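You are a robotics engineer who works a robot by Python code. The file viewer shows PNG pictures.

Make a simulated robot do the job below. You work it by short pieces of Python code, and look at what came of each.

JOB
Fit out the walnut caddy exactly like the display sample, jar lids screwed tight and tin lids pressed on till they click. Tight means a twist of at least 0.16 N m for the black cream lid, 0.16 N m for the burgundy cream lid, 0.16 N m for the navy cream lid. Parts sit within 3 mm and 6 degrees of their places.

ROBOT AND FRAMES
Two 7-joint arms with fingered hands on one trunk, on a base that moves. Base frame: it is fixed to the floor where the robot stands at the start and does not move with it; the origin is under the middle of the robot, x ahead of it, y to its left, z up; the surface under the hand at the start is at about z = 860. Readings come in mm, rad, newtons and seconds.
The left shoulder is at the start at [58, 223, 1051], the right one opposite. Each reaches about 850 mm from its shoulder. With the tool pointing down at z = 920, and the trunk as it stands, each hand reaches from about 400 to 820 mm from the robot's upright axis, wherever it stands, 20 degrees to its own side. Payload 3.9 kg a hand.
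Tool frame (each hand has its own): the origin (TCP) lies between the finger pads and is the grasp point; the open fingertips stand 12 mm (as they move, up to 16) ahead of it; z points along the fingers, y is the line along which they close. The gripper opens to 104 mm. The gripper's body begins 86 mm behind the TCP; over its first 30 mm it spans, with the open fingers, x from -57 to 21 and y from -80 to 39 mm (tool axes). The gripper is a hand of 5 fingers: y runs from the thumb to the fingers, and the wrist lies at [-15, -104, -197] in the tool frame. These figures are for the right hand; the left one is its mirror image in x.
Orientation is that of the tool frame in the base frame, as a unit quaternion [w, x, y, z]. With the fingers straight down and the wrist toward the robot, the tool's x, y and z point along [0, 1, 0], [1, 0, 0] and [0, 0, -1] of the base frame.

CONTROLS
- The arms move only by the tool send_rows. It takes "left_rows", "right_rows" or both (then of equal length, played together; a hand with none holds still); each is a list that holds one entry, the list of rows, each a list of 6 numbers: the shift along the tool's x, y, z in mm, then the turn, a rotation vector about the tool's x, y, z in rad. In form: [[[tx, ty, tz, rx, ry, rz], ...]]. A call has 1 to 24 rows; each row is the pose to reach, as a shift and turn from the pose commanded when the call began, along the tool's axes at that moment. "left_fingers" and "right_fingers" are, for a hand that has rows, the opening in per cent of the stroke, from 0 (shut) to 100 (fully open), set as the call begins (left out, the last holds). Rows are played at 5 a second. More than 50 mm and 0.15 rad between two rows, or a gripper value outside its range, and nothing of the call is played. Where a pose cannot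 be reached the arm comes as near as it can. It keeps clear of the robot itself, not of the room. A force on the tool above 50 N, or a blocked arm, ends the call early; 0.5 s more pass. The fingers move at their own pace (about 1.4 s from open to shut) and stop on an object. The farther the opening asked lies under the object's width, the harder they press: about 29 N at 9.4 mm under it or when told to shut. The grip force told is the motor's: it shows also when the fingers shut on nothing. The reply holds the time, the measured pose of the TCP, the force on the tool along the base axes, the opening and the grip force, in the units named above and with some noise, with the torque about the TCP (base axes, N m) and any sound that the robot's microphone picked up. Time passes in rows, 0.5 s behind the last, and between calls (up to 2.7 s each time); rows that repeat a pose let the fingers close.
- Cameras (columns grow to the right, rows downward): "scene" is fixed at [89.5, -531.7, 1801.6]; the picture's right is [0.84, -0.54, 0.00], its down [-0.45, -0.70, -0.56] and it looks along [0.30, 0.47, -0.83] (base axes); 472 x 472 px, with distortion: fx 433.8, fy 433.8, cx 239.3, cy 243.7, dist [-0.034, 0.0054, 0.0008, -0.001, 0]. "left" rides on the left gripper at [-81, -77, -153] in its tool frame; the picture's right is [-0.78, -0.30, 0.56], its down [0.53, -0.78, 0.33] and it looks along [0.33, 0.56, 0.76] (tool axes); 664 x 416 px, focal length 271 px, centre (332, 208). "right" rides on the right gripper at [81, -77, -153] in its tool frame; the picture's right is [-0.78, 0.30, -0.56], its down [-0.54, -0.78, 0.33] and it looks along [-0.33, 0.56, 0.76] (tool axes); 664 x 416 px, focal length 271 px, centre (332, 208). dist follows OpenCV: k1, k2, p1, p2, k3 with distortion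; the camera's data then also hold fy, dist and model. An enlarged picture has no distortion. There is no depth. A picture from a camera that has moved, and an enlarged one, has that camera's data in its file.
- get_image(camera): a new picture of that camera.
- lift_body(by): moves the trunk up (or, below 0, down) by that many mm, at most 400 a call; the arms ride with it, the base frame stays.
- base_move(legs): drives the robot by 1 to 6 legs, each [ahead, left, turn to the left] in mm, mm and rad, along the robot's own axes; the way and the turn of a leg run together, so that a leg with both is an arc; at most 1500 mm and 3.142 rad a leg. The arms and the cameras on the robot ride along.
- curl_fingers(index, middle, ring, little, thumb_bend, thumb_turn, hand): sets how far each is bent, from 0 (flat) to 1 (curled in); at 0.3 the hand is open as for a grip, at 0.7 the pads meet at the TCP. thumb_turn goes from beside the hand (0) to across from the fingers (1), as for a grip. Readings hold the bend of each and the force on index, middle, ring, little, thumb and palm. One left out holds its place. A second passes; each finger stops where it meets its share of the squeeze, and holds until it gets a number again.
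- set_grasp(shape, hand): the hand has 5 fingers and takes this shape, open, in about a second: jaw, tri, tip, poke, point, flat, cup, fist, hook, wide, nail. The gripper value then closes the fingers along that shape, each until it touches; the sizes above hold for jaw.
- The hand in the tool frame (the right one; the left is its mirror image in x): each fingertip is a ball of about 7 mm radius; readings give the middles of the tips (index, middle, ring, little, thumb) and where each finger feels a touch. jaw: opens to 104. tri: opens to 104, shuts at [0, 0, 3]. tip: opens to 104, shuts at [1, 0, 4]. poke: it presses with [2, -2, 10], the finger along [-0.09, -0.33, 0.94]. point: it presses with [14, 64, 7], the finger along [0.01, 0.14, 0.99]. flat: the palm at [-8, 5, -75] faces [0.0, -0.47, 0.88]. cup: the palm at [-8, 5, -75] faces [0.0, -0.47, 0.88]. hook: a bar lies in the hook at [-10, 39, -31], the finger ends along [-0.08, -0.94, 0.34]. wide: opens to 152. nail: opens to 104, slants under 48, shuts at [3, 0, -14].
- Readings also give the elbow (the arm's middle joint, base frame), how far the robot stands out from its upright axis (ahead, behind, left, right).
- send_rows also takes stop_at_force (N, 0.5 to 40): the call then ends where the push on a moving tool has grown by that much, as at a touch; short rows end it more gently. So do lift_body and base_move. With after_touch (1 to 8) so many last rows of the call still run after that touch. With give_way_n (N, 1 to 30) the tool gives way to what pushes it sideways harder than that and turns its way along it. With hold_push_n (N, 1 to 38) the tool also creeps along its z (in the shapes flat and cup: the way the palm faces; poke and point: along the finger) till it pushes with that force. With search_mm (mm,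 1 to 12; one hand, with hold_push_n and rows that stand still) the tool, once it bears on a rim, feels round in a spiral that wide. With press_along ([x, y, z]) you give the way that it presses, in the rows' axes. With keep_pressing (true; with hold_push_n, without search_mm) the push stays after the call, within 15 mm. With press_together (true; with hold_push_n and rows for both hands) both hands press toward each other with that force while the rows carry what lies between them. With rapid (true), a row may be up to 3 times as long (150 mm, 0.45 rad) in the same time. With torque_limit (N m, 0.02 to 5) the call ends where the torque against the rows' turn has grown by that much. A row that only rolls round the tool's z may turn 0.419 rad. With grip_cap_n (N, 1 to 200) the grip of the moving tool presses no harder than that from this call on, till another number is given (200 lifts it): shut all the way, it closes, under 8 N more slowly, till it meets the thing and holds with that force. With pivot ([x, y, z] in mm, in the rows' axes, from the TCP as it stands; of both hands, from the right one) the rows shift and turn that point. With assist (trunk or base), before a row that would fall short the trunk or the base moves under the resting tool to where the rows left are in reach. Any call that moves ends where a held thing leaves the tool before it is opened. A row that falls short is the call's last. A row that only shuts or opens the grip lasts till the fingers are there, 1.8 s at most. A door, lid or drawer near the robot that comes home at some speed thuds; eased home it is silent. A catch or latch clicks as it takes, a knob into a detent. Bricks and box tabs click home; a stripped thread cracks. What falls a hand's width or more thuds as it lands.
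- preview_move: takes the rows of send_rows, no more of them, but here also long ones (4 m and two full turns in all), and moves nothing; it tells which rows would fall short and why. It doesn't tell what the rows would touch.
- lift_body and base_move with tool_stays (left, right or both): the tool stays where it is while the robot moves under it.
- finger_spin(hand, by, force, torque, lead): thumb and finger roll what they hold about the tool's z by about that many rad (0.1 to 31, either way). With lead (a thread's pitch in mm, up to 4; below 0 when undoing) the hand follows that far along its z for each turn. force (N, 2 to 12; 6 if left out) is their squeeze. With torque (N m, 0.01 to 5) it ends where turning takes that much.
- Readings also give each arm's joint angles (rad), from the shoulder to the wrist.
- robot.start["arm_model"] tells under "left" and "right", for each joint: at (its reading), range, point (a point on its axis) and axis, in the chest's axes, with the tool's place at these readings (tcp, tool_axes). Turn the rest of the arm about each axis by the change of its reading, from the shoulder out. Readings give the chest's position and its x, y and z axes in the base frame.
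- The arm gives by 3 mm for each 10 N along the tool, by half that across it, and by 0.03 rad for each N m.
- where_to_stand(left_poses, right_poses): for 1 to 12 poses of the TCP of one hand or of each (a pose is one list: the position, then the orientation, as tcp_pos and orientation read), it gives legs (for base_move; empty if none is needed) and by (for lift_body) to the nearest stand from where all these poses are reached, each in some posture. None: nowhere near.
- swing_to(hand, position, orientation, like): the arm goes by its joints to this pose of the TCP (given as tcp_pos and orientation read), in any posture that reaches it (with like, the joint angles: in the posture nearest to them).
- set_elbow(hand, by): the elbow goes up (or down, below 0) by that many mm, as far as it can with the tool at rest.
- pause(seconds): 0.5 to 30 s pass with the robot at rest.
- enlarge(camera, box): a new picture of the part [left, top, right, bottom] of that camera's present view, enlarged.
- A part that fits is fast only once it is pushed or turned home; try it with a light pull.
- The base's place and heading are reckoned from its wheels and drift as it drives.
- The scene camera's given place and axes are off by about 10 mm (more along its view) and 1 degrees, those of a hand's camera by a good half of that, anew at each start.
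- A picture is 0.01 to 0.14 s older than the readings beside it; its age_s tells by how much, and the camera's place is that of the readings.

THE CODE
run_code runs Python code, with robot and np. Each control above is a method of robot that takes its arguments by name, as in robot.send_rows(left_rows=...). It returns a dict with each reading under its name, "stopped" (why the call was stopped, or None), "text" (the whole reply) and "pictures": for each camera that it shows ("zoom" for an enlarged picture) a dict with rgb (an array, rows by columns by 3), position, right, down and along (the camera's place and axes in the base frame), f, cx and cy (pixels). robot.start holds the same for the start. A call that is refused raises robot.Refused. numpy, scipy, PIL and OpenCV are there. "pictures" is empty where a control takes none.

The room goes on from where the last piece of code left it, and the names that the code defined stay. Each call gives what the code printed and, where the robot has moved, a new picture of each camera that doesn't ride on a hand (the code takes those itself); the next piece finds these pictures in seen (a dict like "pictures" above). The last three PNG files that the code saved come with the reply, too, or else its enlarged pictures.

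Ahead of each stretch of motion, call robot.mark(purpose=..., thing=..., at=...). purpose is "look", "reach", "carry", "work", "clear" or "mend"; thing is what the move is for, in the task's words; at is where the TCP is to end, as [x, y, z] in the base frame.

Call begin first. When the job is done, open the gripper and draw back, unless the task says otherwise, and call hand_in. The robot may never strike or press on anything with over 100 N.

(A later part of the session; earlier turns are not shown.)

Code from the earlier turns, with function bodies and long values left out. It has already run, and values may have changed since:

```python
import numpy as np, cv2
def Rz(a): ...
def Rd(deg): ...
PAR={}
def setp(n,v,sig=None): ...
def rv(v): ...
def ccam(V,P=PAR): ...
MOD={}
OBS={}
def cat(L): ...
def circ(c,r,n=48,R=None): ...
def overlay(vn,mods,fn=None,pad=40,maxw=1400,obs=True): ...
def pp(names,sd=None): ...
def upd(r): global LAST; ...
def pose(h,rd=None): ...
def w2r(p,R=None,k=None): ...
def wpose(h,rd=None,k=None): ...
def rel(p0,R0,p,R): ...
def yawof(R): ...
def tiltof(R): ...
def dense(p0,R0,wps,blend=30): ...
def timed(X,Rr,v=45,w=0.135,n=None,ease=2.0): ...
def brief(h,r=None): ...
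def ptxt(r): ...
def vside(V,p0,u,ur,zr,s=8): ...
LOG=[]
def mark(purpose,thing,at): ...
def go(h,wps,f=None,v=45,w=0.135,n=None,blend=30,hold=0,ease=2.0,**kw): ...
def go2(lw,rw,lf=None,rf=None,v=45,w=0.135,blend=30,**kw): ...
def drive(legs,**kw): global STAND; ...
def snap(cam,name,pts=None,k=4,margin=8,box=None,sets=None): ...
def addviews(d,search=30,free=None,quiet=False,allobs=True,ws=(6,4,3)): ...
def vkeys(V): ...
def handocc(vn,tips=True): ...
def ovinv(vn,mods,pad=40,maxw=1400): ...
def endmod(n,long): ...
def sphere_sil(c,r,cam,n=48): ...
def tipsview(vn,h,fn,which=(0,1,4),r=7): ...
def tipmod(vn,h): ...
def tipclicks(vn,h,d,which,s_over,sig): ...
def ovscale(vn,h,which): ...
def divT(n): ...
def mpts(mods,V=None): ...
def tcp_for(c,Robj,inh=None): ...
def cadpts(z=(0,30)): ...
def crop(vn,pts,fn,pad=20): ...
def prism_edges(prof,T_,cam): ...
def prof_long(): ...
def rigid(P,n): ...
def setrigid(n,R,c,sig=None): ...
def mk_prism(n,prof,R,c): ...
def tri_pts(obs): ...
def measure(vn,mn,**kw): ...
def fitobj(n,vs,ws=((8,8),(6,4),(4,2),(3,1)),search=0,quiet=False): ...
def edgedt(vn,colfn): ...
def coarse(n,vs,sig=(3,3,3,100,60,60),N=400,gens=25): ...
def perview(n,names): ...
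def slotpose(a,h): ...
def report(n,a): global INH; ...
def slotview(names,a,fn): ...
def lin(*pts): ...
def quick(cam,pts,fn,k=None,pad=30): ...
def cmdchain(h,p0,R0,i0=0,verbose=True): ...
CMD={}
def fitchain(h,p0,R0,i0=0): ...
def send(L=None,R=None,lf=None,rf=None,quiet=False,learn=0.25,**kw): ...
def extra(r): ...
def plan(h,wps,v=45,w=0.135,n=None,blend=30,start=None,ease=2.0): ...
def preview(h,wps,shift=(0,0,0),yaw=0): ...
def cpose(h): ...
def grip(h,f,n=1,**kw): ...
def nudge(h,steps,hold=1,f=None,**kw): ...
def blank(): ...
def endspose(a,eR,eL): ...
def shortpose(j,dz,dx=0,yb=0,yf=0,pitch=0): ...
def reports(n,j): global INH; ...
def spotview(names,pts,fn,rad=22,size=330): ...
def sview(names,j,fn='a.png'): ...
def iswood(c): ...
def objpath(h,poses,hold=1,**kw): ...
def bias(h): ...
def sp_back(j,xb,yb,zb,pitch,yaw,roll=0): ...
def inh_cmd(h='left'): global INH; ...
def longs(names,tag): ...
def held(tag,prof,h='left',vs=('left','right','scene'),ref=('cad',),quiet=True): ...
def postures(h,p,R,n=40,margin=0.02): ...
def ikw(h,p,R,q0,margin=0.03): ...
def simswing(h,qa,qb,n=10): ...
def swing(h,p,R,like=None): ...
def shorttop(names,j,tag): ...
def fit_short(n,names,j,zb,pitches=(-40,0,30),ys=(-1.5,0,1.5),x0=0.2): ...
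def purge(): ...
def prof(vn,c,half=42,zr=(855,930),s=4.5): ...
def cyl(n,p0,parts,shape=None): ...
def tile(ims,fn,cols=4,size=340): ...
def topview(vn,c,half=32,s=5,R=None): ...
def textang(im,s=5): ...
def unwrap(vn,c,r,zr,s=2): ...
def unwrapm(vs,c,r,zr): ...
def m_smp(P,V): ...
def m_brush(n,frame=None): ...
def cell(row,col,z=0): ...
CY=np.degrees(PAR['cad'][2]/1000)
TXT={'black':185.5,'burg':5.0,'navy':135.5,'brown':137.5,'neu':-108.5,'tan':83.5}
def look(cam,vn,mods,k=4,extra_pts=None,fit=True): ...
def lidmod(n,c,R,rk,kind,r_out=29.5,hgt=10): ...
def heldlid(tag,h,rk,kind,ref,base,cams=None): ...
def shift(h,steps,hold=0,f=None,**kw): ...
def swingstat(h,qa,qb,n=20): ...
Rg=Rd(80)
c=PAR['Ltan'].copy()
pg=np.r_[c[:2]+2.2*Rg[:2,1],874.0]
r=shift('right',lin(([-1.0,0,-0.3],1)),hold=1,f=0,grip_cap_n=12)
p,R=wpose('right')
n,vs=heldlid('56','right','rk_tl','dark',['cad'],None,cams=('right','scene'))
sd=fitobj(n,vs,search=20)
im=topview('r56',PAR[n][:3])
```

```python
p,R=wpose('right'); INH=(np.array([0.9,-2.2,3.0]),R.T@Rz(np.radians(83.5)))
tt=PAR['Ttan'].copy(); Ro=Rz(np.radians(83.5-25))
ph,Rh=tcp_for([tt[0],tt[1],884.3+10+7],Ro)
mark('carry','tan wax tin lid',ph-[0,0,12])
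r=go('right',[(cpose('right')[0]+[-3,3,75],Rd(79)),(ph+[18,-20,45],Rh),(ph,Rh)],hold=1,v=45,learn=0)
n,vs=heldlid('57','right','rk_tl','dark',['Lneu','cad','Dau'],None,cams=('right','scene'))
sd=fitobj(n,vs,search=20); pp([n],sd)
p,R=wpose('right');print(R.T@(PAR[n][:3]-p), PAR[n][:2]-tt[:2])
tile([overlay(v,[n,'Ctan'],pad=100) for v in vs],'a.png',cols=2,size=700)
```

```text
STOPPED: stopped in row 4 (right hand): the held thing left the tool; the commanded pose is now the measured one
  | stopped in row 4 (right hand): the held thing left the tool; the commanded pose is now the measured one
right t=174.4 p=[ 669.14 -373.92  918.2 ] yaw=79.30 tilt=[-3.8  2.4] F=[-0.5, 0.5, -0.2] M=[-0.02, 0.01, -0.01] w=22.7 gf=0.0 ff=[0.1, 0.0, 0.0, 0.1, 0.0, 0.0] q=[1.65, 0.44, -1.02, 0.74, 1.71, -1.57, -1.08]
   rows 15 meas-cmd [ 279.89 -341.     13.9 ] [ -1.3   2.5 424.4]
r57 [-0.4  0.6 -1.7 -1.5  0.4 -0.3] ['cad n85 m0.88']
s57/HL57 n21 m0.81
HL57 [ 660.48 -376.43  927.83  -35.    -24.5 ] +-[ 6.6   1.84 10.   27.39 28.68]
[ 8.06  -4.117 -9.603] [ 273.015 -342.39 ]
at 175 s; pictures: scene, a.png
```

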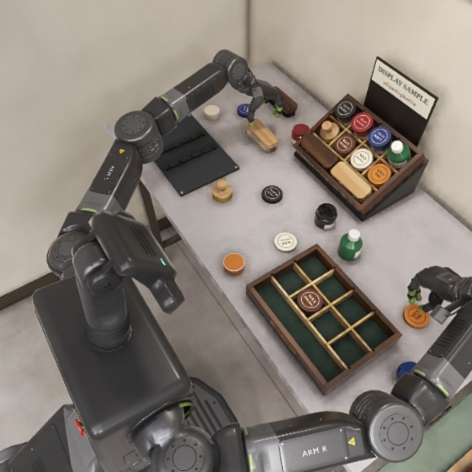

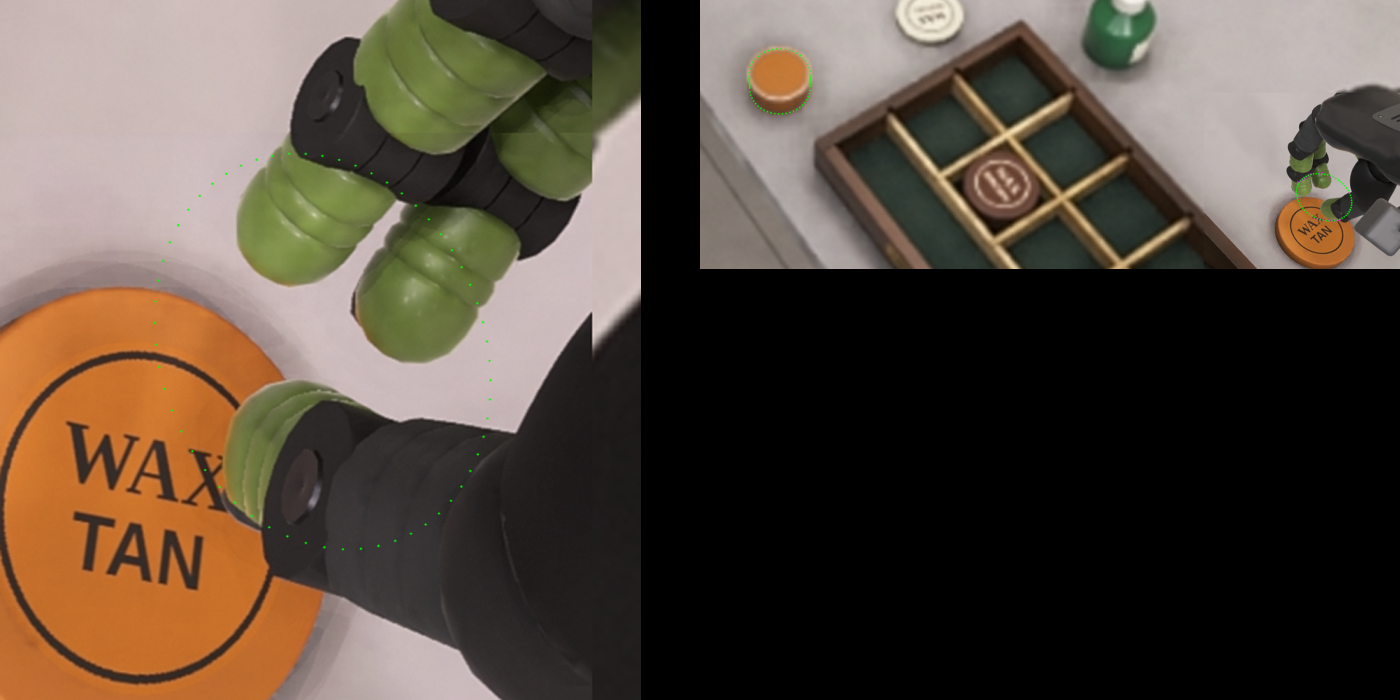

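```python
snap('scene','s58',circ(PAR['Ltan'],45,12)[0],k=6)
look('right','r58',['cad','Bot'],extra_pts=circ(PAR['Ltan'],45,12)[0],k=4)
lidmod('Ltan2',PAR['Ltan']+[2,-4,0],None,'rk_tl','dark')
sd=fitobj('Ltan2',['r58','s58'],search=40); pp(['Ltan2'],sd)
im=topview('r58',PAR['Ltan2'][:3]); print('text axis',textang(im))
tile([overlay(v,['Ltan2'],pad=200) for v in ('r58','s58')]+[im],'a.png',cols=3,size=500)
brief('right'); print(cpose('right')[0])
```

```text
r58 [-0.1  0.7  0.9 -0.1  0.2  0.1] ['cad n88 m0.70', 'Bot n87 m1.30']
r58/Ltan2 n44 m0.20; s58/Ltan2 n54 m0.18
Ltan2 [ 671.79 -384.    870.22   -2.13   -0.55] +-[0.16 0.07 0.3  6.57 7.16]
text axis 90.0
right t=174.4 p=[ 669.14 -373.92  918.2 ] yaw=79.30 tilt=[-3.8  2.4] F=[-0.5, 0.5, -0.2] M=[-0.02, 0.01, -0.01] w=22.7 gf=0.0 ff=[0.1, 0.0, 0.0, 0.1, 0.0, 0.0] q=[1.65, 0.44, -1.02, 0.74, 1.71, -1.57, -1.08]
[ 669.217 -373.995  918.26 ]
at 175 s; pictures: a.png
```

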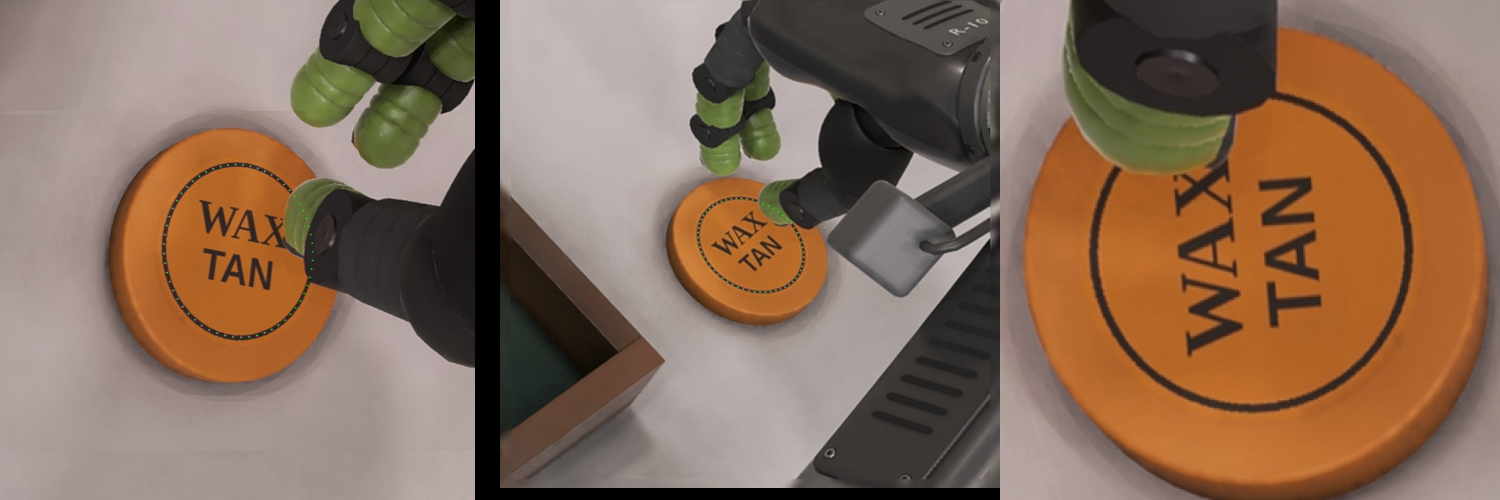

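```python
c=PAR['Ltan2'][:3].copy(); PAR['Ltan'][:]=c; TXT['tan']=90.0
for k in [k for k in OBS if k[1]=='Ltan']: OBS.pop(k)
Rg=Rd(83)@rv([-0.015,0,0]); pg=np.r_[c[:2]+1.8*Rd(83)[:2,1]+[-0.7,0],870.5]
mark('mend','tan wax tin lid',pg)
r=go('right',[(pg+[0,0,22],Rg),(pg,Rg)],f=68,hold=1,v=10,blend=8,ease=0.01,learn=0,stop_at_force=2.5)
p,R=wpose('right'); print('lid in tool',R.T@(c-p)); print(r['right_fingertips'])
quick('right',circ(c,50,12)[0],'a.png',k=4);
```

```text
STOPPED: stopped in row 6 (right hand): the force on the tool changed by as much as was asked; the commanded pose now lies on the row's line, as far along as the tool got
  | right_touch: [-, -, -, -, [4.2, -41.1, 11.7]]
  | stopped in row 6 (right hand): the force on the tool changed by as much as was asked; the commanded pose now lies on the row's line, as far along as the tool got
right t=177.8 p=[ 671.04 -381.92  871.3 ] yaw=82.51 tilt=[ 7.7 -4.5] F=[-0.1, -1.1, 1.2] M=[-0.07, 0.0, -0.01] w=63.1 gf=7.0 ff=[0.0, 0.0, 0.0, 0.0, 2.1, 0.0] q=[1.58, 0.42, -1.0, 0.66, 1.7, -1.55, -1.23]
   rows 6 meas-cmd [-0.27  0.29  0.8 ] [-7.1 -2.6 -8.5]
lid in tool [-1.014 -1.969  1.068]
[[8.8, 38.8, 4.7], [-9.3, 37.3, 3.2], [-24.3, -7.2, -58.4], [-35.8, -7.9, -64.2], [0.1, -36.9, 3.3]]
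at 178 s; pictures: scene, a.png
```

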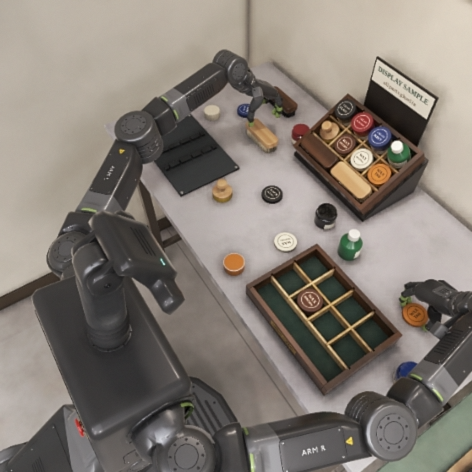

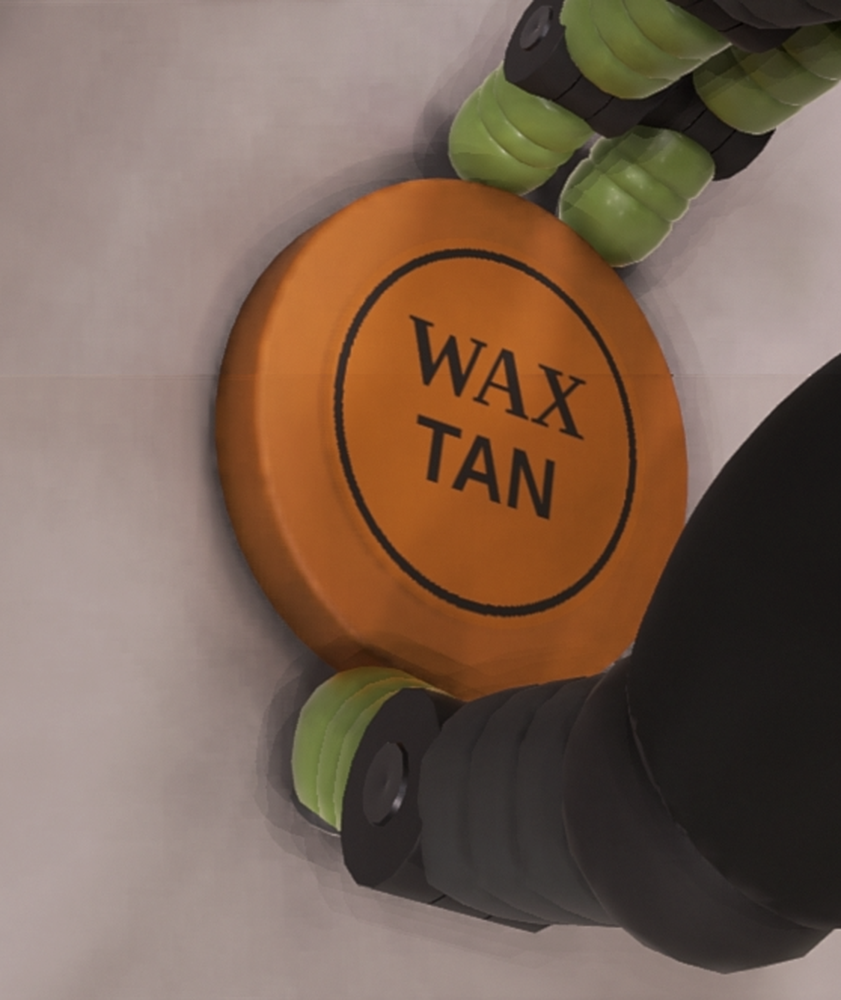

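```python
r=shift('right',lin(([0,0,0.0],1)),hold=3,f=0,grip_cap_n=12)
p,R=wpose('right'); INH=(R.T@(PAR['Ltan']-p),R.T@Rz(np.radians(90)))
n,vs=heldlid('59','right','rk_tl','dark',['cad'],None,cams=('right','scene'))
sd=fitobj(n,vs,search=20); pp([n],sd)
im=topview('r59',PAR[n][:3]); print('text axis',textang(im))
tile([overlay(v,[n],pad=200) for v in vs]+[im],'a.png',cols=3,size=500)
print(R.T@(PAR[n][:3]-p))
```

```text
| right_mean force: [0.03, 0.11, 1.55]
  | right_touch: [[6.3, 27.3, 4.1], [-8.3, 27.2, 3.6], -, -, [1.0, -30.9, 5.3]]
right t=180.0 p=[ 671.04 -382.02  871.2 ] yaw=82.51 tilt=[ 7.7 -4.5] F=[-0.1, -0.2, 2.1] M=[-0.06, 0.02, 0.04] w=51.8 gf=12.4 ff=[4.6, 6.1, 0.1, 0.0, 11.2, 0.0] q=[1.58, 0.42, -1.0, 0.66, 1.7, -1.55, -1.23]
   rows 4 meas-cmd [-0.01 -0.27  0.26] [-7.1 -2.6 -8.5]
r59 [ 0.9 -0.2 -0.3 -0.2 -0.4 -0.4] ['cad n60 m0.70']
r59/HL59 n57 m0.37; s59/HL59 n60 m0.42
HL59 [ 671.1  -382.73  870.69    5.44    0.91] +-[0.13 0.09 0.22 4.58 3.86]
text axis 93.5
[-0.157 -0.694  0.509]
at 180 s; pictures: scene, a.png
```

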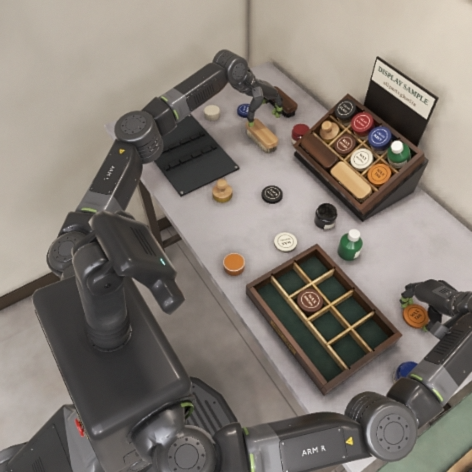

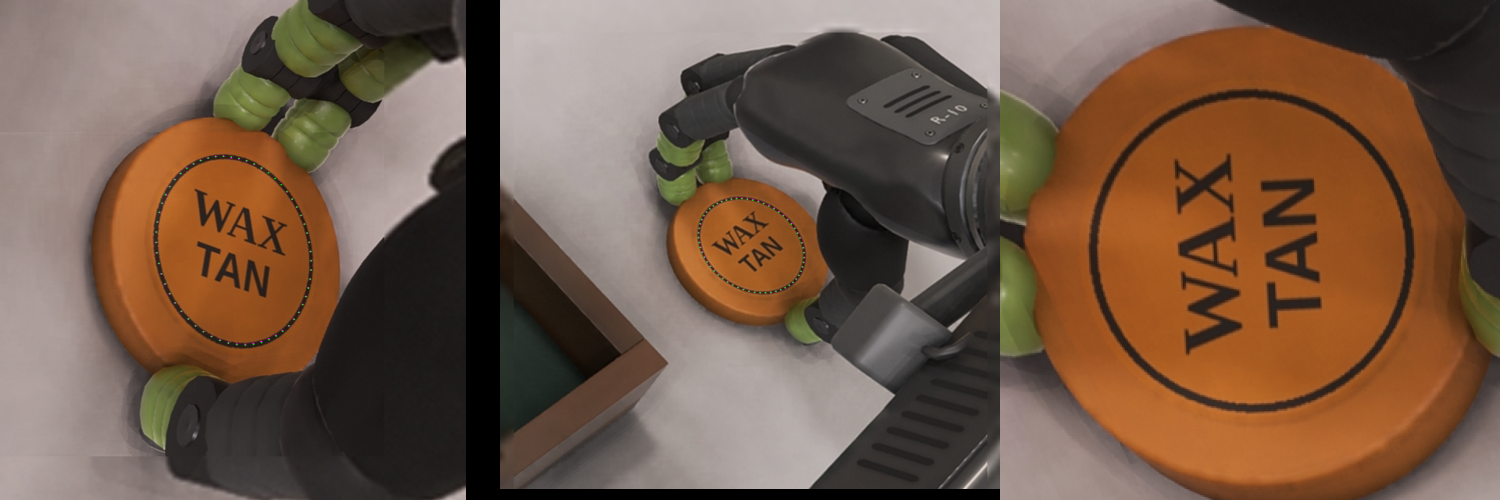

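```python
p,R=wpose('right'); INH=(R.T@(PAR['HL59'][:3]-p),R.T@Rz(np.radians(93.5)))
Ro=Rz(np.radians(93.5-27))
ph,Rh=tcp_for([tt[0],tt[1],884.3+10+7],Ro)
mark('carry','tan wax tin lid',ph-[0,0,12])
p0,R0=cpose('right')
r=go('right',[(p0+[-2,2,75],R0),(ph+[18,-20,45],Rh),(ph,Rh)],hold=1,v=45,ease=3,learn=0)
if not r['stopped']:
    n,vs=heldlid('60','right','rk_tl','dark',['Lneu','cad','Dau'],None,cams=('right','scene'))
    sd=fitobj(n,vs,search=20); pp([n],sd)
    p,R=wpose('right');print(R.T@(PAR[n][:3]-p), PAR[n][:2]-tt[:2])
    tile([overlay(v,[n,'Ctan'],pad=100) for v in vs],'a.png',cols=2,size=700)
```

```text
| right_touch: [[8.3, 26.8, 4.0], [-8.1, 27.0, 4.2], -, -, [1.0, -31.5, 4.0]]
right t=183.7 p=[389.55 -31.35 901.5 ] yaw=55.16 tilt=[ 1.4 -8.8] F=[0.1, -0.1, 0.6] M=[0.01, 0.02, 0.0] w=50.5 gf=12.3 ff=[5.6, 6.6, 0.1, 0.1, 11.7, 0.1] q=[1.6, 0.1, -1.31, 1.95, 1.04, -1.41, 0.83]
   rows 16 meas-cmd [ 1.83  2.04 -0.31] [-3.4 -1.3 -6.1]
r60 [ 0.1 -0.3  0.8 -1.1 -0.8 -0.1] ['cad n41 m0.51', 'Dau n76 m0.66']
r60/HL60 n60 m0.19; s60/HL60 n12 m1.27
HL60 [388.47 -32.22 901.06  17.09   5.47] +-[0.18 0.04 0.26 4.7  4.32]
[ 0.393 -1.342  0.43 ] [1.003 1.819]
at 184 s; pictures: scene, a.png
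```

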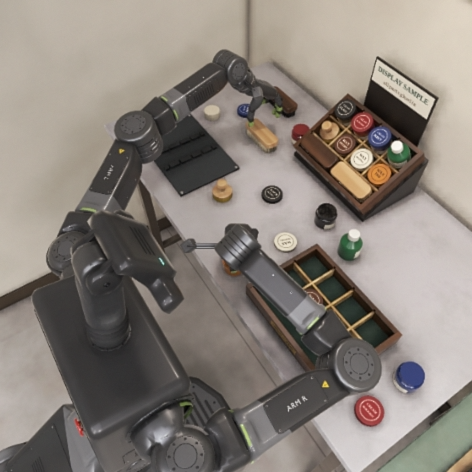

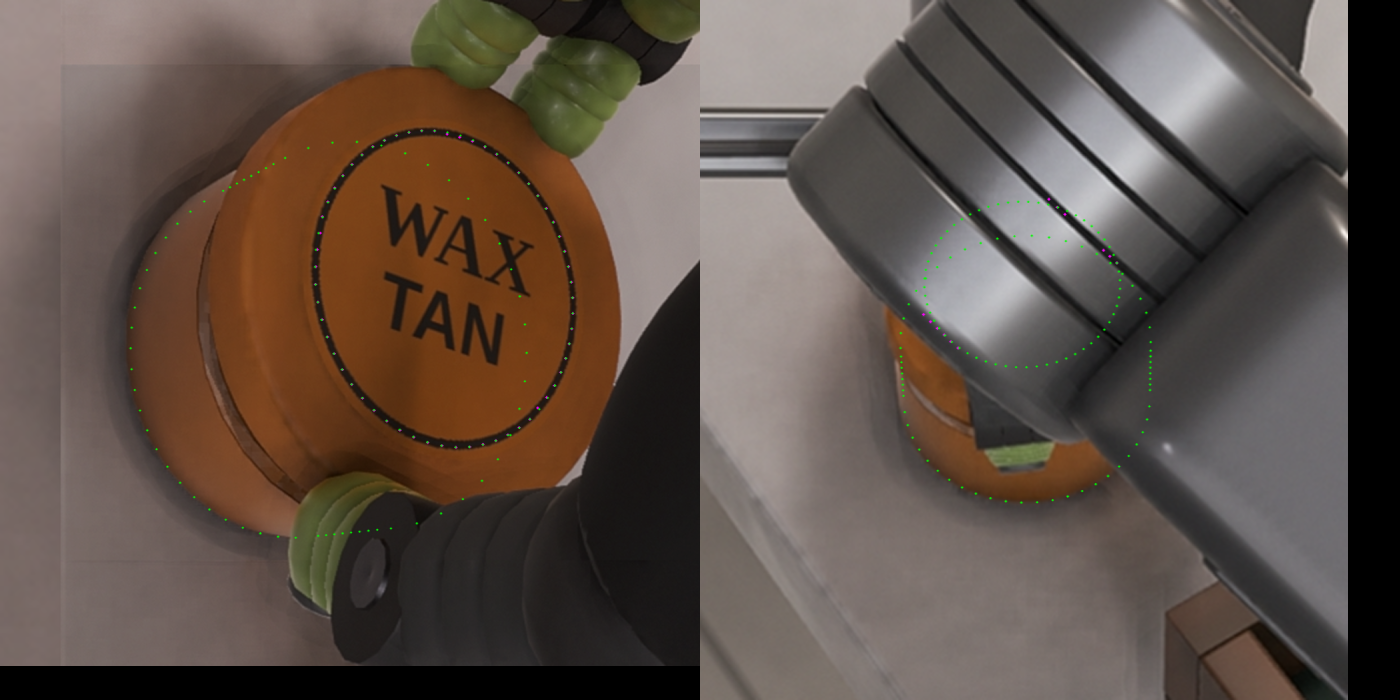

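```python
OBS.pop(('s60','HL60'),None)
pp(['Ctan','Ttan','tin','rk_t']); print([k for k in OBS if k[1] in('Ctan','Ttan')])
def tinvis(n,c,lidn):
    """visible outline of a tin under a hovering lid"""
    setp(n,c)
    def fn(P,V):
        cc=P[n]; cam=ccam(V)[0]; a0=np.arctan2(cam[1]-cc[1],cam[0]-cc[0]) if V['name'] not in fn.a else fn.a[V['name']]; fn.a[V['name']]=a0
        r,z0,z1=P['tin']; L=[]
        for z,al,m in((z0,1.15,24),(z1,0.75,16)):
            t=a0+np.linspace(-al,al,m); L.append((np.stack([cc[0]+r*np.cos(t),cc[1]+r*np.sin(t),np.full(m,z)],1),np.stack([-np.sin(t),np.cos(t),0*t],1)))
        return cat(L)
    fn.a={}; MOD[n]=([n,'tin'],fn,'edge')
tinvis('TV60',tt[:2],'HL60')
sd=fitobj('HL60',['r60']); pp(['HL60'],sd)
sd=fitobj('TV60',['r60'],ws=((8,4),(5,2),(4,1))); pp(['TV60'],sd)
print(R.T@(PAR['HL60'][:3]-p))
overlay('r60',['HL60','TV60'],'a.png',pad=60);
```

```text
Ctan [387.45 -34.69] 
Ttan [387.47 -34.04 884.48] 
tin [ 26.06 861.31 883.52] 
rk_t [25.83] 
[('s2', 'Ctan'), ('r0', 'Ctan'), ('r31', 'Ctan')]
r60/HL60 n60 m0.24
HL60 [388.66 -32.21 900.81  18.59   3.42] +-[0.21 0.04 0.29 4.83 4.62]
r60/TV60 n40 m0.52
TV60 [386.85 -33.8 ] +-[0.04 0.07]
[ 0.242 -1.222  0.678]
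at 184 s; pictures: a.png
```

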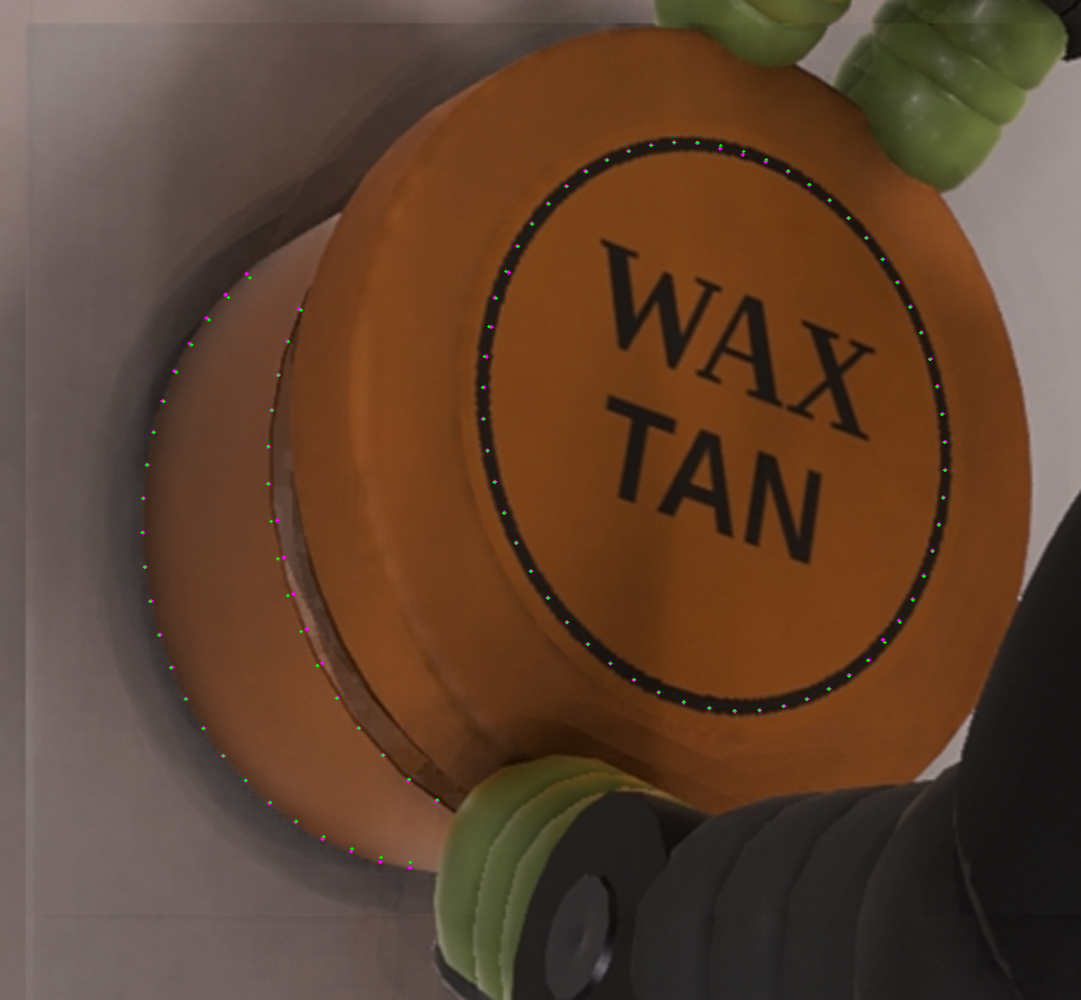

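```python
r=shift('right',lin(([-1.4,-1.9,-5.3,-12,0,0],3)),hold=1)
def chk(tag,h,rk,kind,ref,tinc,cams=None):
    n,vs=heldlid(tag,h,rk,kind,ref,None,cams=cams or (h,))
    sd=fitobj(n,vs,search=15,quiet=True); p,R=wpose(h); L=PAR[n]; nn=rv([L[3]/1000,L[4]/1000,0])[:,2]
    print(n,L.round(2),'in tool',(R.T@(L[:3]-p)).round(2),'bottom offset',((L[:3]-10*nn)[:2]-tinc[:2]).round(2))
    return n,vs
INH=(np.array([0.3,-1.2,0.6]),INH[1])
n,vs=chk('61','right','rk_tl','dark',['cad','Dau'],np.array([387.2,-33.9]))
tinvis('TV61',tt[:2],n); fitobj('TV61',vs,ws=((8,4),(5,2),(4,1))); pp(['TV61'])
overlay(vs[0],[n,'TV61'],'a.png',pad=60);
```

```text
| right_touch: [[8.2, 27.4, 4.3], [-7.5, 26.8, 4.3], -, -, [0.9, -31.4, 4.1]]
right t=184.6 p=[388.55 -32.65 895.8 ] yaw=55.30 tilt=[-11.8 -11. ] F=[0.0, 0.0, 0.5] M=[-0.01, -0.02, -0.01] w=50.5 gf=12.2 ff=[5.6, 6.6, 0.0, 0.1, 11.7, 0.0] q=[1.59, 0.1, -1.32, 1.96, 1.04, -1.42, 0.83]
   rows 4 meas-cmd [ 2.23  2.64 -0.71] [-4.6 -3.5 -3.7]
r61 [ 0.5  0.2  1.  -0.8 -0.9  0.6] ['cad n36 m0.83', 'Dau n77 m0.81']
HL61 [389.02 -33.79 893.2    0.67 -24.44] in tool [-0.99 -0.66  2.61] bottom offset [2.06 0.12]
r61/TV61 n23 m0.65
TV61 [386.76 -33.83]
at 185 s; pictures: scene, a.png
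```

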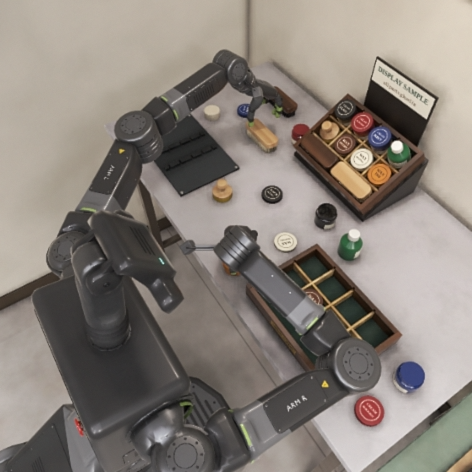

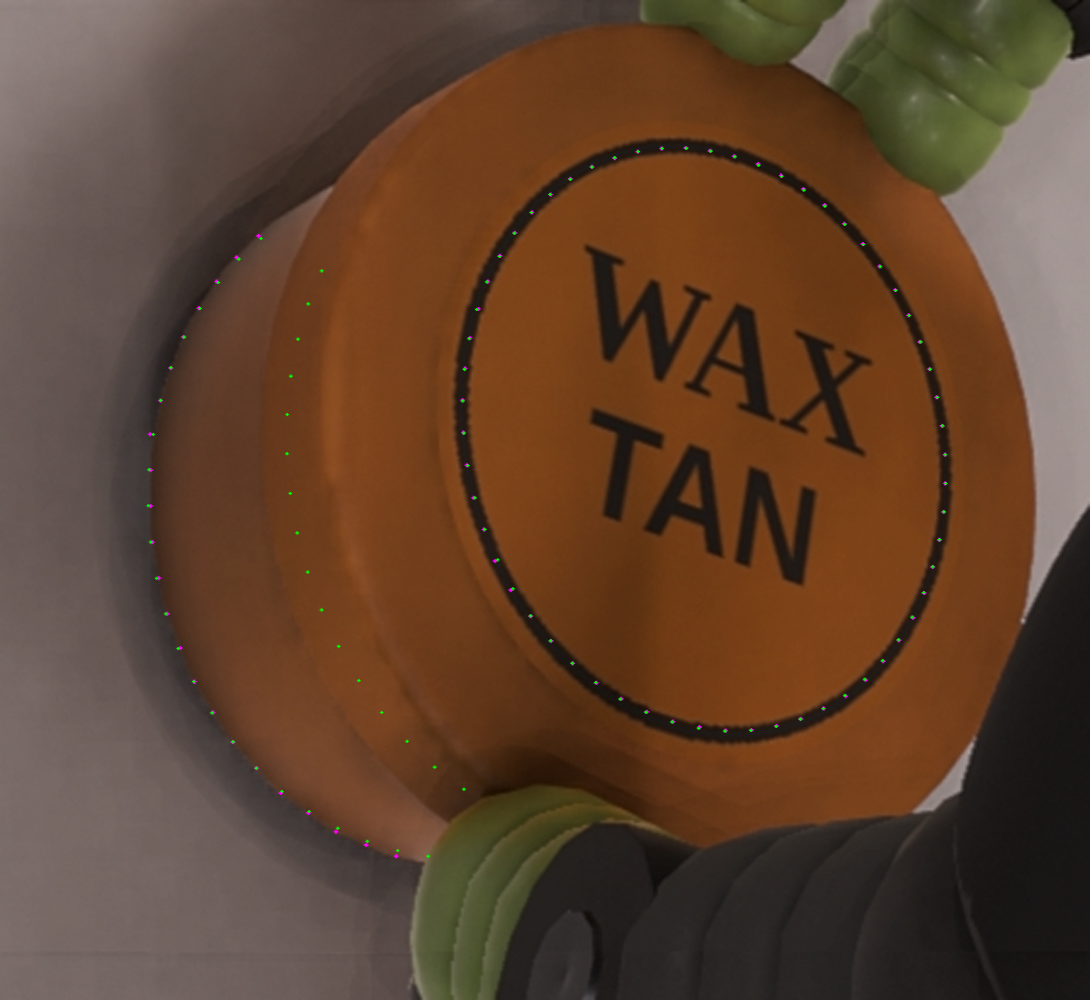

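```python
mark('work','tan wax tin lid',cpose('right')[0]+[0,0,-12])
r=shift('right',lin(([-0.8,-0.4,-1,0,6,0],1),([-0.8,-0.4,-9,0,6,0],3)),hold=1,stop_at_force=3)
n,vs=chk('62','right','rk_tl','dark',['cad','Dau'],np.array([387.2,-33.9]))
overlay(vs[0],[n,'TV61'],'a.png',pad=60);
```

```text
STOPPED: stopped in row 5 (right hand): the force on the tool changed by as much as was asked; the commanded pose now lies on the row's line, as far along as the tool got
  | right_touch: [[8.3, 26.9, 4.5], [-8.0, 26.8, 3.8], -, -, [1.0, -30.9, 3.7]]
  | stopped in row 5 (right hand): the force on the tool changed by as much as was asked; the commanded pose now lies on the row's line, as far along as the tool got
right t=186.2 p=[388.05 -33.35 890.2 ] yaw=55.27 tilt=[-8.8 -1.4] F=[0.3, 0.1, 2.7] M=[-0.04, 0.04, 0.0] w=50.3 gf=12.2 ff=[5.7, 6.4, 0.0, 0.0, 11.6, 0.1] q=[1.58, 0.11, -1.33, 1.96, 1.03, -1.41, 0.83]
   rows 5 meas-cmd [2.53 2.34 2.69] [-1.7  0.1 -4.3]
r62 [-0.6  0.3 -0.5 -0.7  0.8  0.4] ['cad n29 m0.83', 'Dau n78 m0.68']
HL62 [387.71 -33.95 888.2    0.61  -2.33] in tool [-0.05 -0.68  2.  ] bottom offset [ 0.53 -0.05]
at 186 s; pictures: scene, a.png
```

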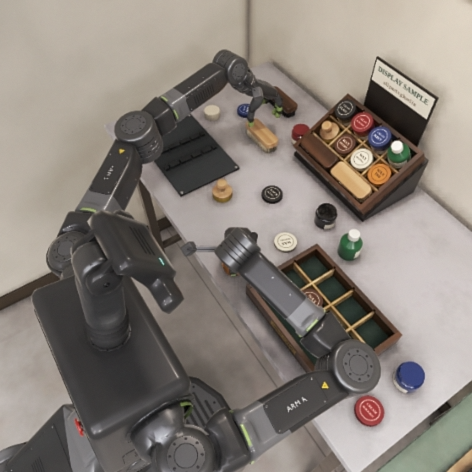

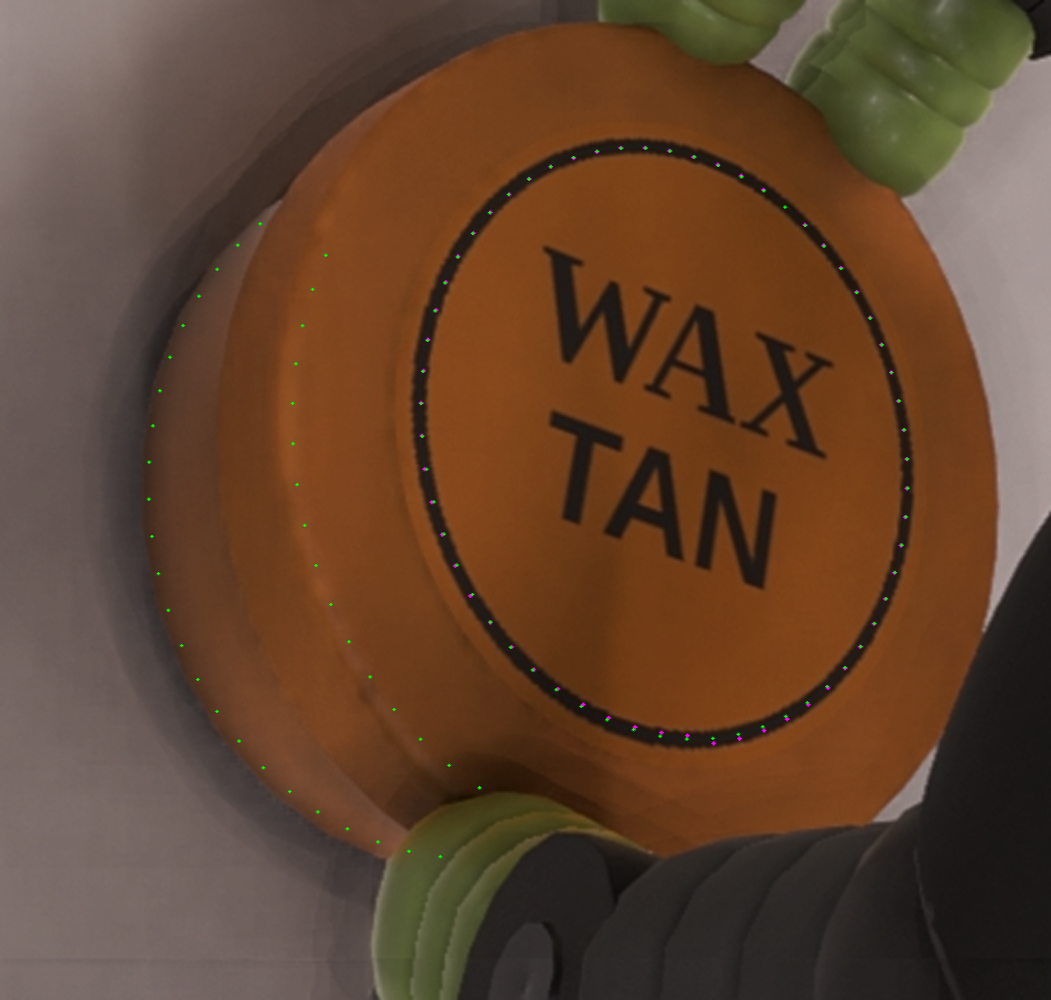

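```python
r=send(R=[CMD['right']]*6,rf=0,hold_push_n=20,grip_cap_n=22)
n,vs=chk('63','right','rk_tl','dark',['cad','Dau'],np.array([387.2,-33.9]))
im=topview(vs[0],PAR[n][:3]); print('text axis',textang(im))
tile([overlay(vs[0],[n,'TV61'],pad=60),im],'a.png',cols=2,size=600)
```

```text
| right_mean force: [-0.11, -1.29, 11.93]
  | right_touch: [[8.7, 26.7, 3.5], [-8.7, 25.8, 2.9], -, -, [0.6, -30.9, 1.5]]
  | heard: snap
right t=187.5 p=[388.55 -32.05 884.1 ] yaw=55.31 tilt=[-0.5 -8.2] F=[0.3, -1.3, 18.6] M=[0.06, -0.03, 0.03] w=46.9 gf=22.1 ff=[11.3, 11.5, 0.0, 0.0, 23.6, 0.1] q=[1.56, 0.11, -1.34, 1.96, 1.0, -1.39, 0.83]
   rows 6 meas-cmd [ 0.55  1.31 -5.29] [ 6.7 -6.7 -3.7]
r63 [-0.3  0.8 -0.4 -0.3  0.4  0.6] ['cad n28 m0.71', 'Dau n73 m0.76']
HL63 [388.27 -33.55 885.75  -4.04 -12.83] in tool [-0.63 -1.39 -1.65] bottom offset [1.2  0.31]
text axis 65.0
at 188 s; pictures: scene, a.png
```

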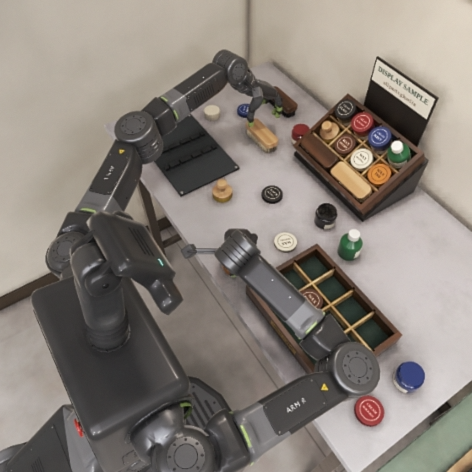

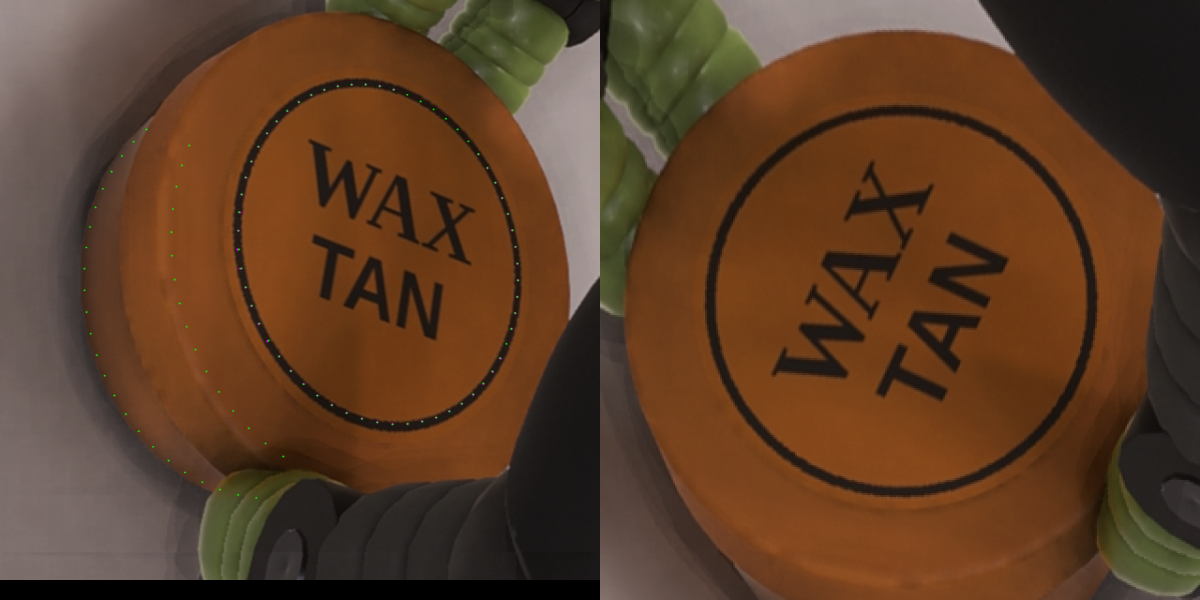

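```python
p,R=wpose('right'); c=np.r_[PAR['HL63'][:2],885.9]
INH=(R.T@(c-p),R.T@Rz(np.radians(65.0)))
CMD['right']=(CMD['right'][0]-[0,0,5.0],CMD['right'][1])
tgt=cell(1,3); ph,Rh=tcp_for([tgt[0],tgt[1],903+25.5],Rz(np.radians(CY)))
w1=tcp_for([c[0]+2,c[1]-3,952],Rz(np.radians(62))); w2=tcp_for([tgt[0]-5,tgt[1]+22,955],Rz(np.radians(CY+4)))
print(ph,yawof(Rh)); t_=ptxt(preview('right',[w1,w2,(ph,Rh),(ph-[0,0,24],Rh)])); print(t_)
if t_.startswith('every'):
    mark('carry','tan wax tin',ph-[0,0,20])
    r=go('right',[w1,w2,(ph,Rh)],hold=1,learn=0)
    n,vs=chk('64','right','rk_tl','dark',['cad'],tgt,cams=('right','scene'))
    im=topview(vs[0],PAR[n][:3]); print('text axis',textang(im))
    tile([overlay(v,[n],pad=250) for v in vs]+[im],'a.png',cols=3,size=500)
```

```text
[ 477.714 -362.744  926.7  ] -8.853348676814786
every row is in reach
  | right_touch: [[8.4, 26.3, 2.4], [-8.0, 26.1, 2.6], -, -, [0.7, -31.0, 1.8]]
right t=190.6 p=[ 474.85 -365.8   925.2 ] yaw=-8.96 tilt=[-4.6 -3.9] F=[1.1, -0.1, -0.8] M=[-0.03, -0.01, -0.02] w=46.1 gf=21.6 ff=[11.5, 11.2, 0.0, 0.0, 21.6, 0.0] q=[1.63, 0.9, -1.2, 2.25, 1.04, -1.75, 1.36]
   rows 13 meas-cmd [-2.87 -3.06 -1.5 ] [ 3.1 -0.7 -1.8]
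r64 [ 0.6  0.3 -1.1 -1.1  0.3  1.1] ['cad n80 m0.17']
HL64 [ 475.39 -365.24  925.76   -7.33    3.84] in tool [ 0.64  0.46 -0.56] bottom offset [-0.88 -2.17]
text axis 0.0
at 191 s; pictures: scene, a.png
```

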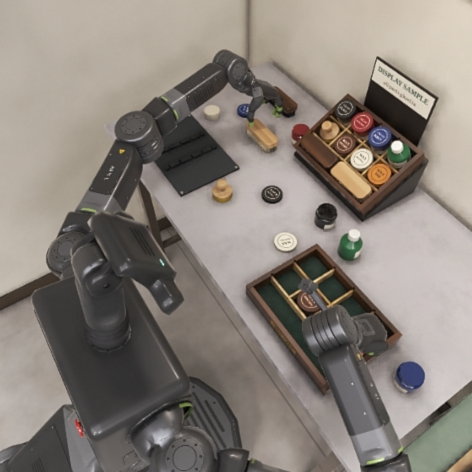

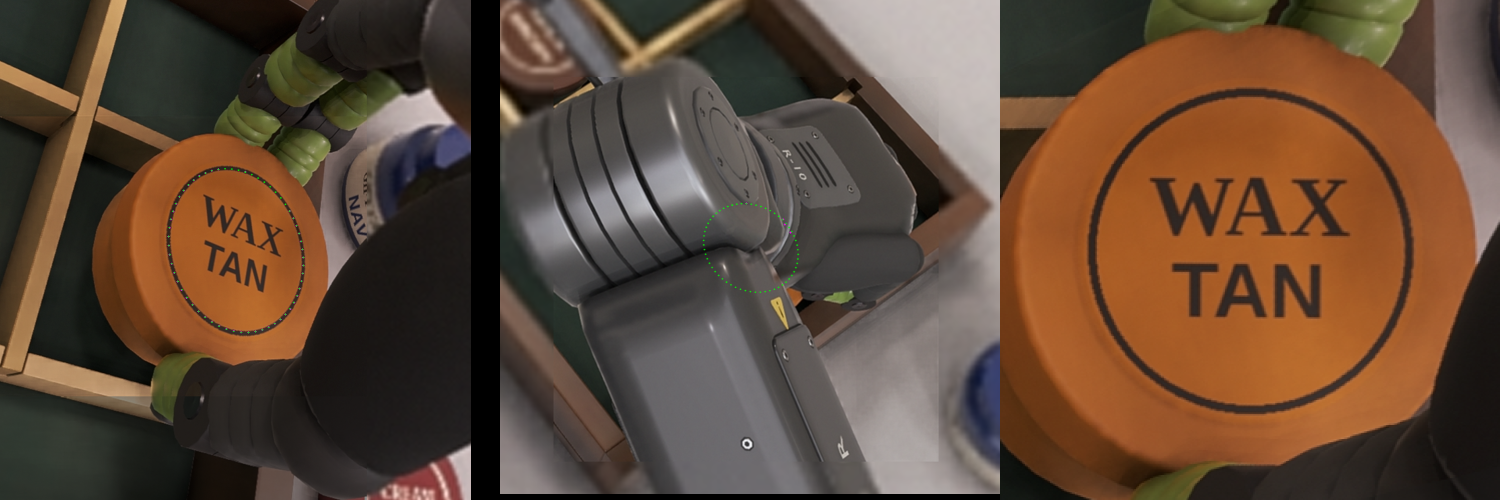

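```python
OBS.pop(('s64','HL64'),None); fitobj('HL64',['r64'],quiet=True); L=PAR['HL64']; print(L)
d=tgt[:2]-L[:2]; print(d)
r=shift('right',lin(([d[0],d[1],-9,3,0,8],2),([d[0],d[1],-19,5,0,14],3)),hold=1,stop_at_force=2.5)
n,vs=chk('65','right','rk_tl','dark',['cad'],tgt)
overlay(vs[0],[n],'a.png',pad=250);
```

```text
[ 475.435 -365.301  925.653   -8.532    3.417]
[0.801 2.158]
  | right_touch: [[7.6, 26.9, 2.8], [-8.3, 25.0, 4.0], -, -, [1.1, -30.7, 1.4]]
right t=192.0 p=[ 475.95 -363.2   906.8 ] yaw=-8.47 tilt=[-0.4 -5.6] F=[0.5, 0.2, -0.7] M=[0.03, 0.02, 0.01] w=46.1 gf=21.7 ff=[11.6, 11.2, 0.0, 0.1, 21.6, 0.0] q=[1.59, 0.9, -1.22, 2.26, 0.99, -1.71, 1.37]
   rows 6 meas-cmd [-2.57 -2.62 -0.9 ] [ 2.2 -2.4 -7.3]
r65 [ 0.8 -0.9  0.1 -2.2  0.   0.8] ['cad n70 m0.20']
HL65 [ 475.05 -363.25  907.99   -1.9     0.38] in tool [-0.18 -0.88 -1.2 ] bottom offset [-1.19 -0.12]
at 192 s; pictures: scene, a.png
```

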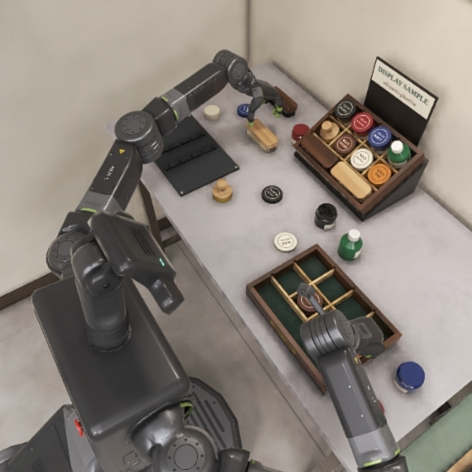

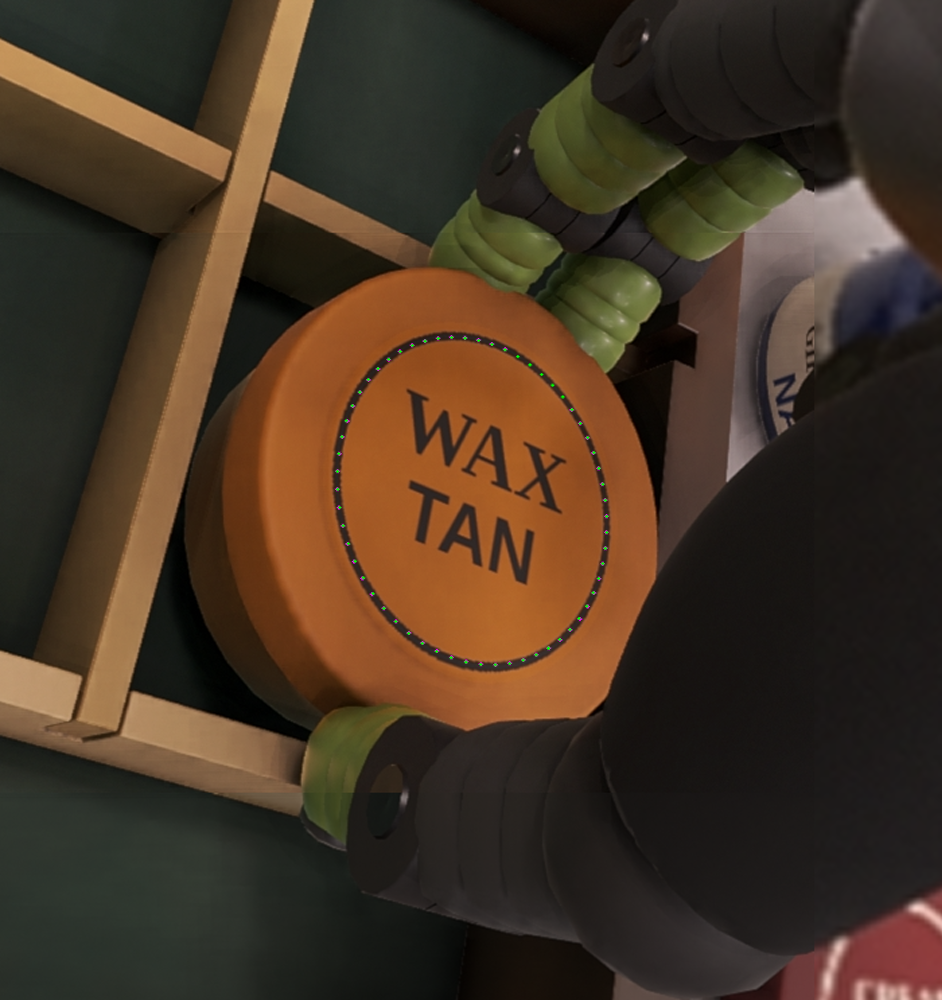

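```python
r=shift('right',lin(([0.9,0.1,-1.3],1)))
mark('clear','tan wax tin',cpose('right')[0]+[0,0,1])
r=shift('right',lin(([0,0,0.6],1)),hold=1,f=60)
INH=(np.array([0,-0.8,6.5]),INH[1])
n,vs=chk('66','right','rk_tl','dark',['cad'],tgt)
im=topview(vs[0],PAR[n][:3]); print('text axis',textang(im))
overlay(vs[0],[n],'a.png',pad=250);
```

```text
| right_touch: [[8.4, 27.0, 2.5], [-7.4, 26.0, 2.6], -, -, [1.6, -30.2, 1.7]]
right t=192.5 p=[ 475.55 -363.2   905.5 ] yaw=-8.47 tilt=[-0.4 -5.6] F=[0.5, 0.0, -0.4] M=[0.06, 0.01, 0.03] w=46.1 gf=22.2 ff=[11.6, 11.2, 0.1, 0.1, 21.6, 0.0] q=[1.59, 0.9, -1.23, 2.26, 0.99, -1.71, 1.37]
   rows 1 meas-cmd [-3.87 -2.72 -0.9 ] [ 2.2 -2.4 -7.3]
right t=194.0 p=[ 476.25 -363.1   906.4 ] yaw=-8.47 tilt=[-0.4 -5.6] F=[-0.1, 1.1, 0.5] M=[0.0, 0.0, 0.01] w=62.0 gf=0.0 ff=[0.0, 0.1, 0.1, 0.0, 0.0, 0.0] q=[1.59, 0.9, -1.22, 2.25, 0.99, -1.71, 1.37]
   rows 2 meas-cmd [-3.17 -2.62 -0.6 ] [ 2.2 -2.4 -7.3]
r66 [ 0.1  1.1  0.4 -0.2 -0.5  1.3] ['cad n65 m0.22']
HL66 [ 474.91 -361.78  898.27  -10.22   -2.71] in tool [ 1.1  -1.56  8.12] bottom offset [-1.3   1.26]
text axis 0.0
at 194 s; pictures: scene, a.png
```

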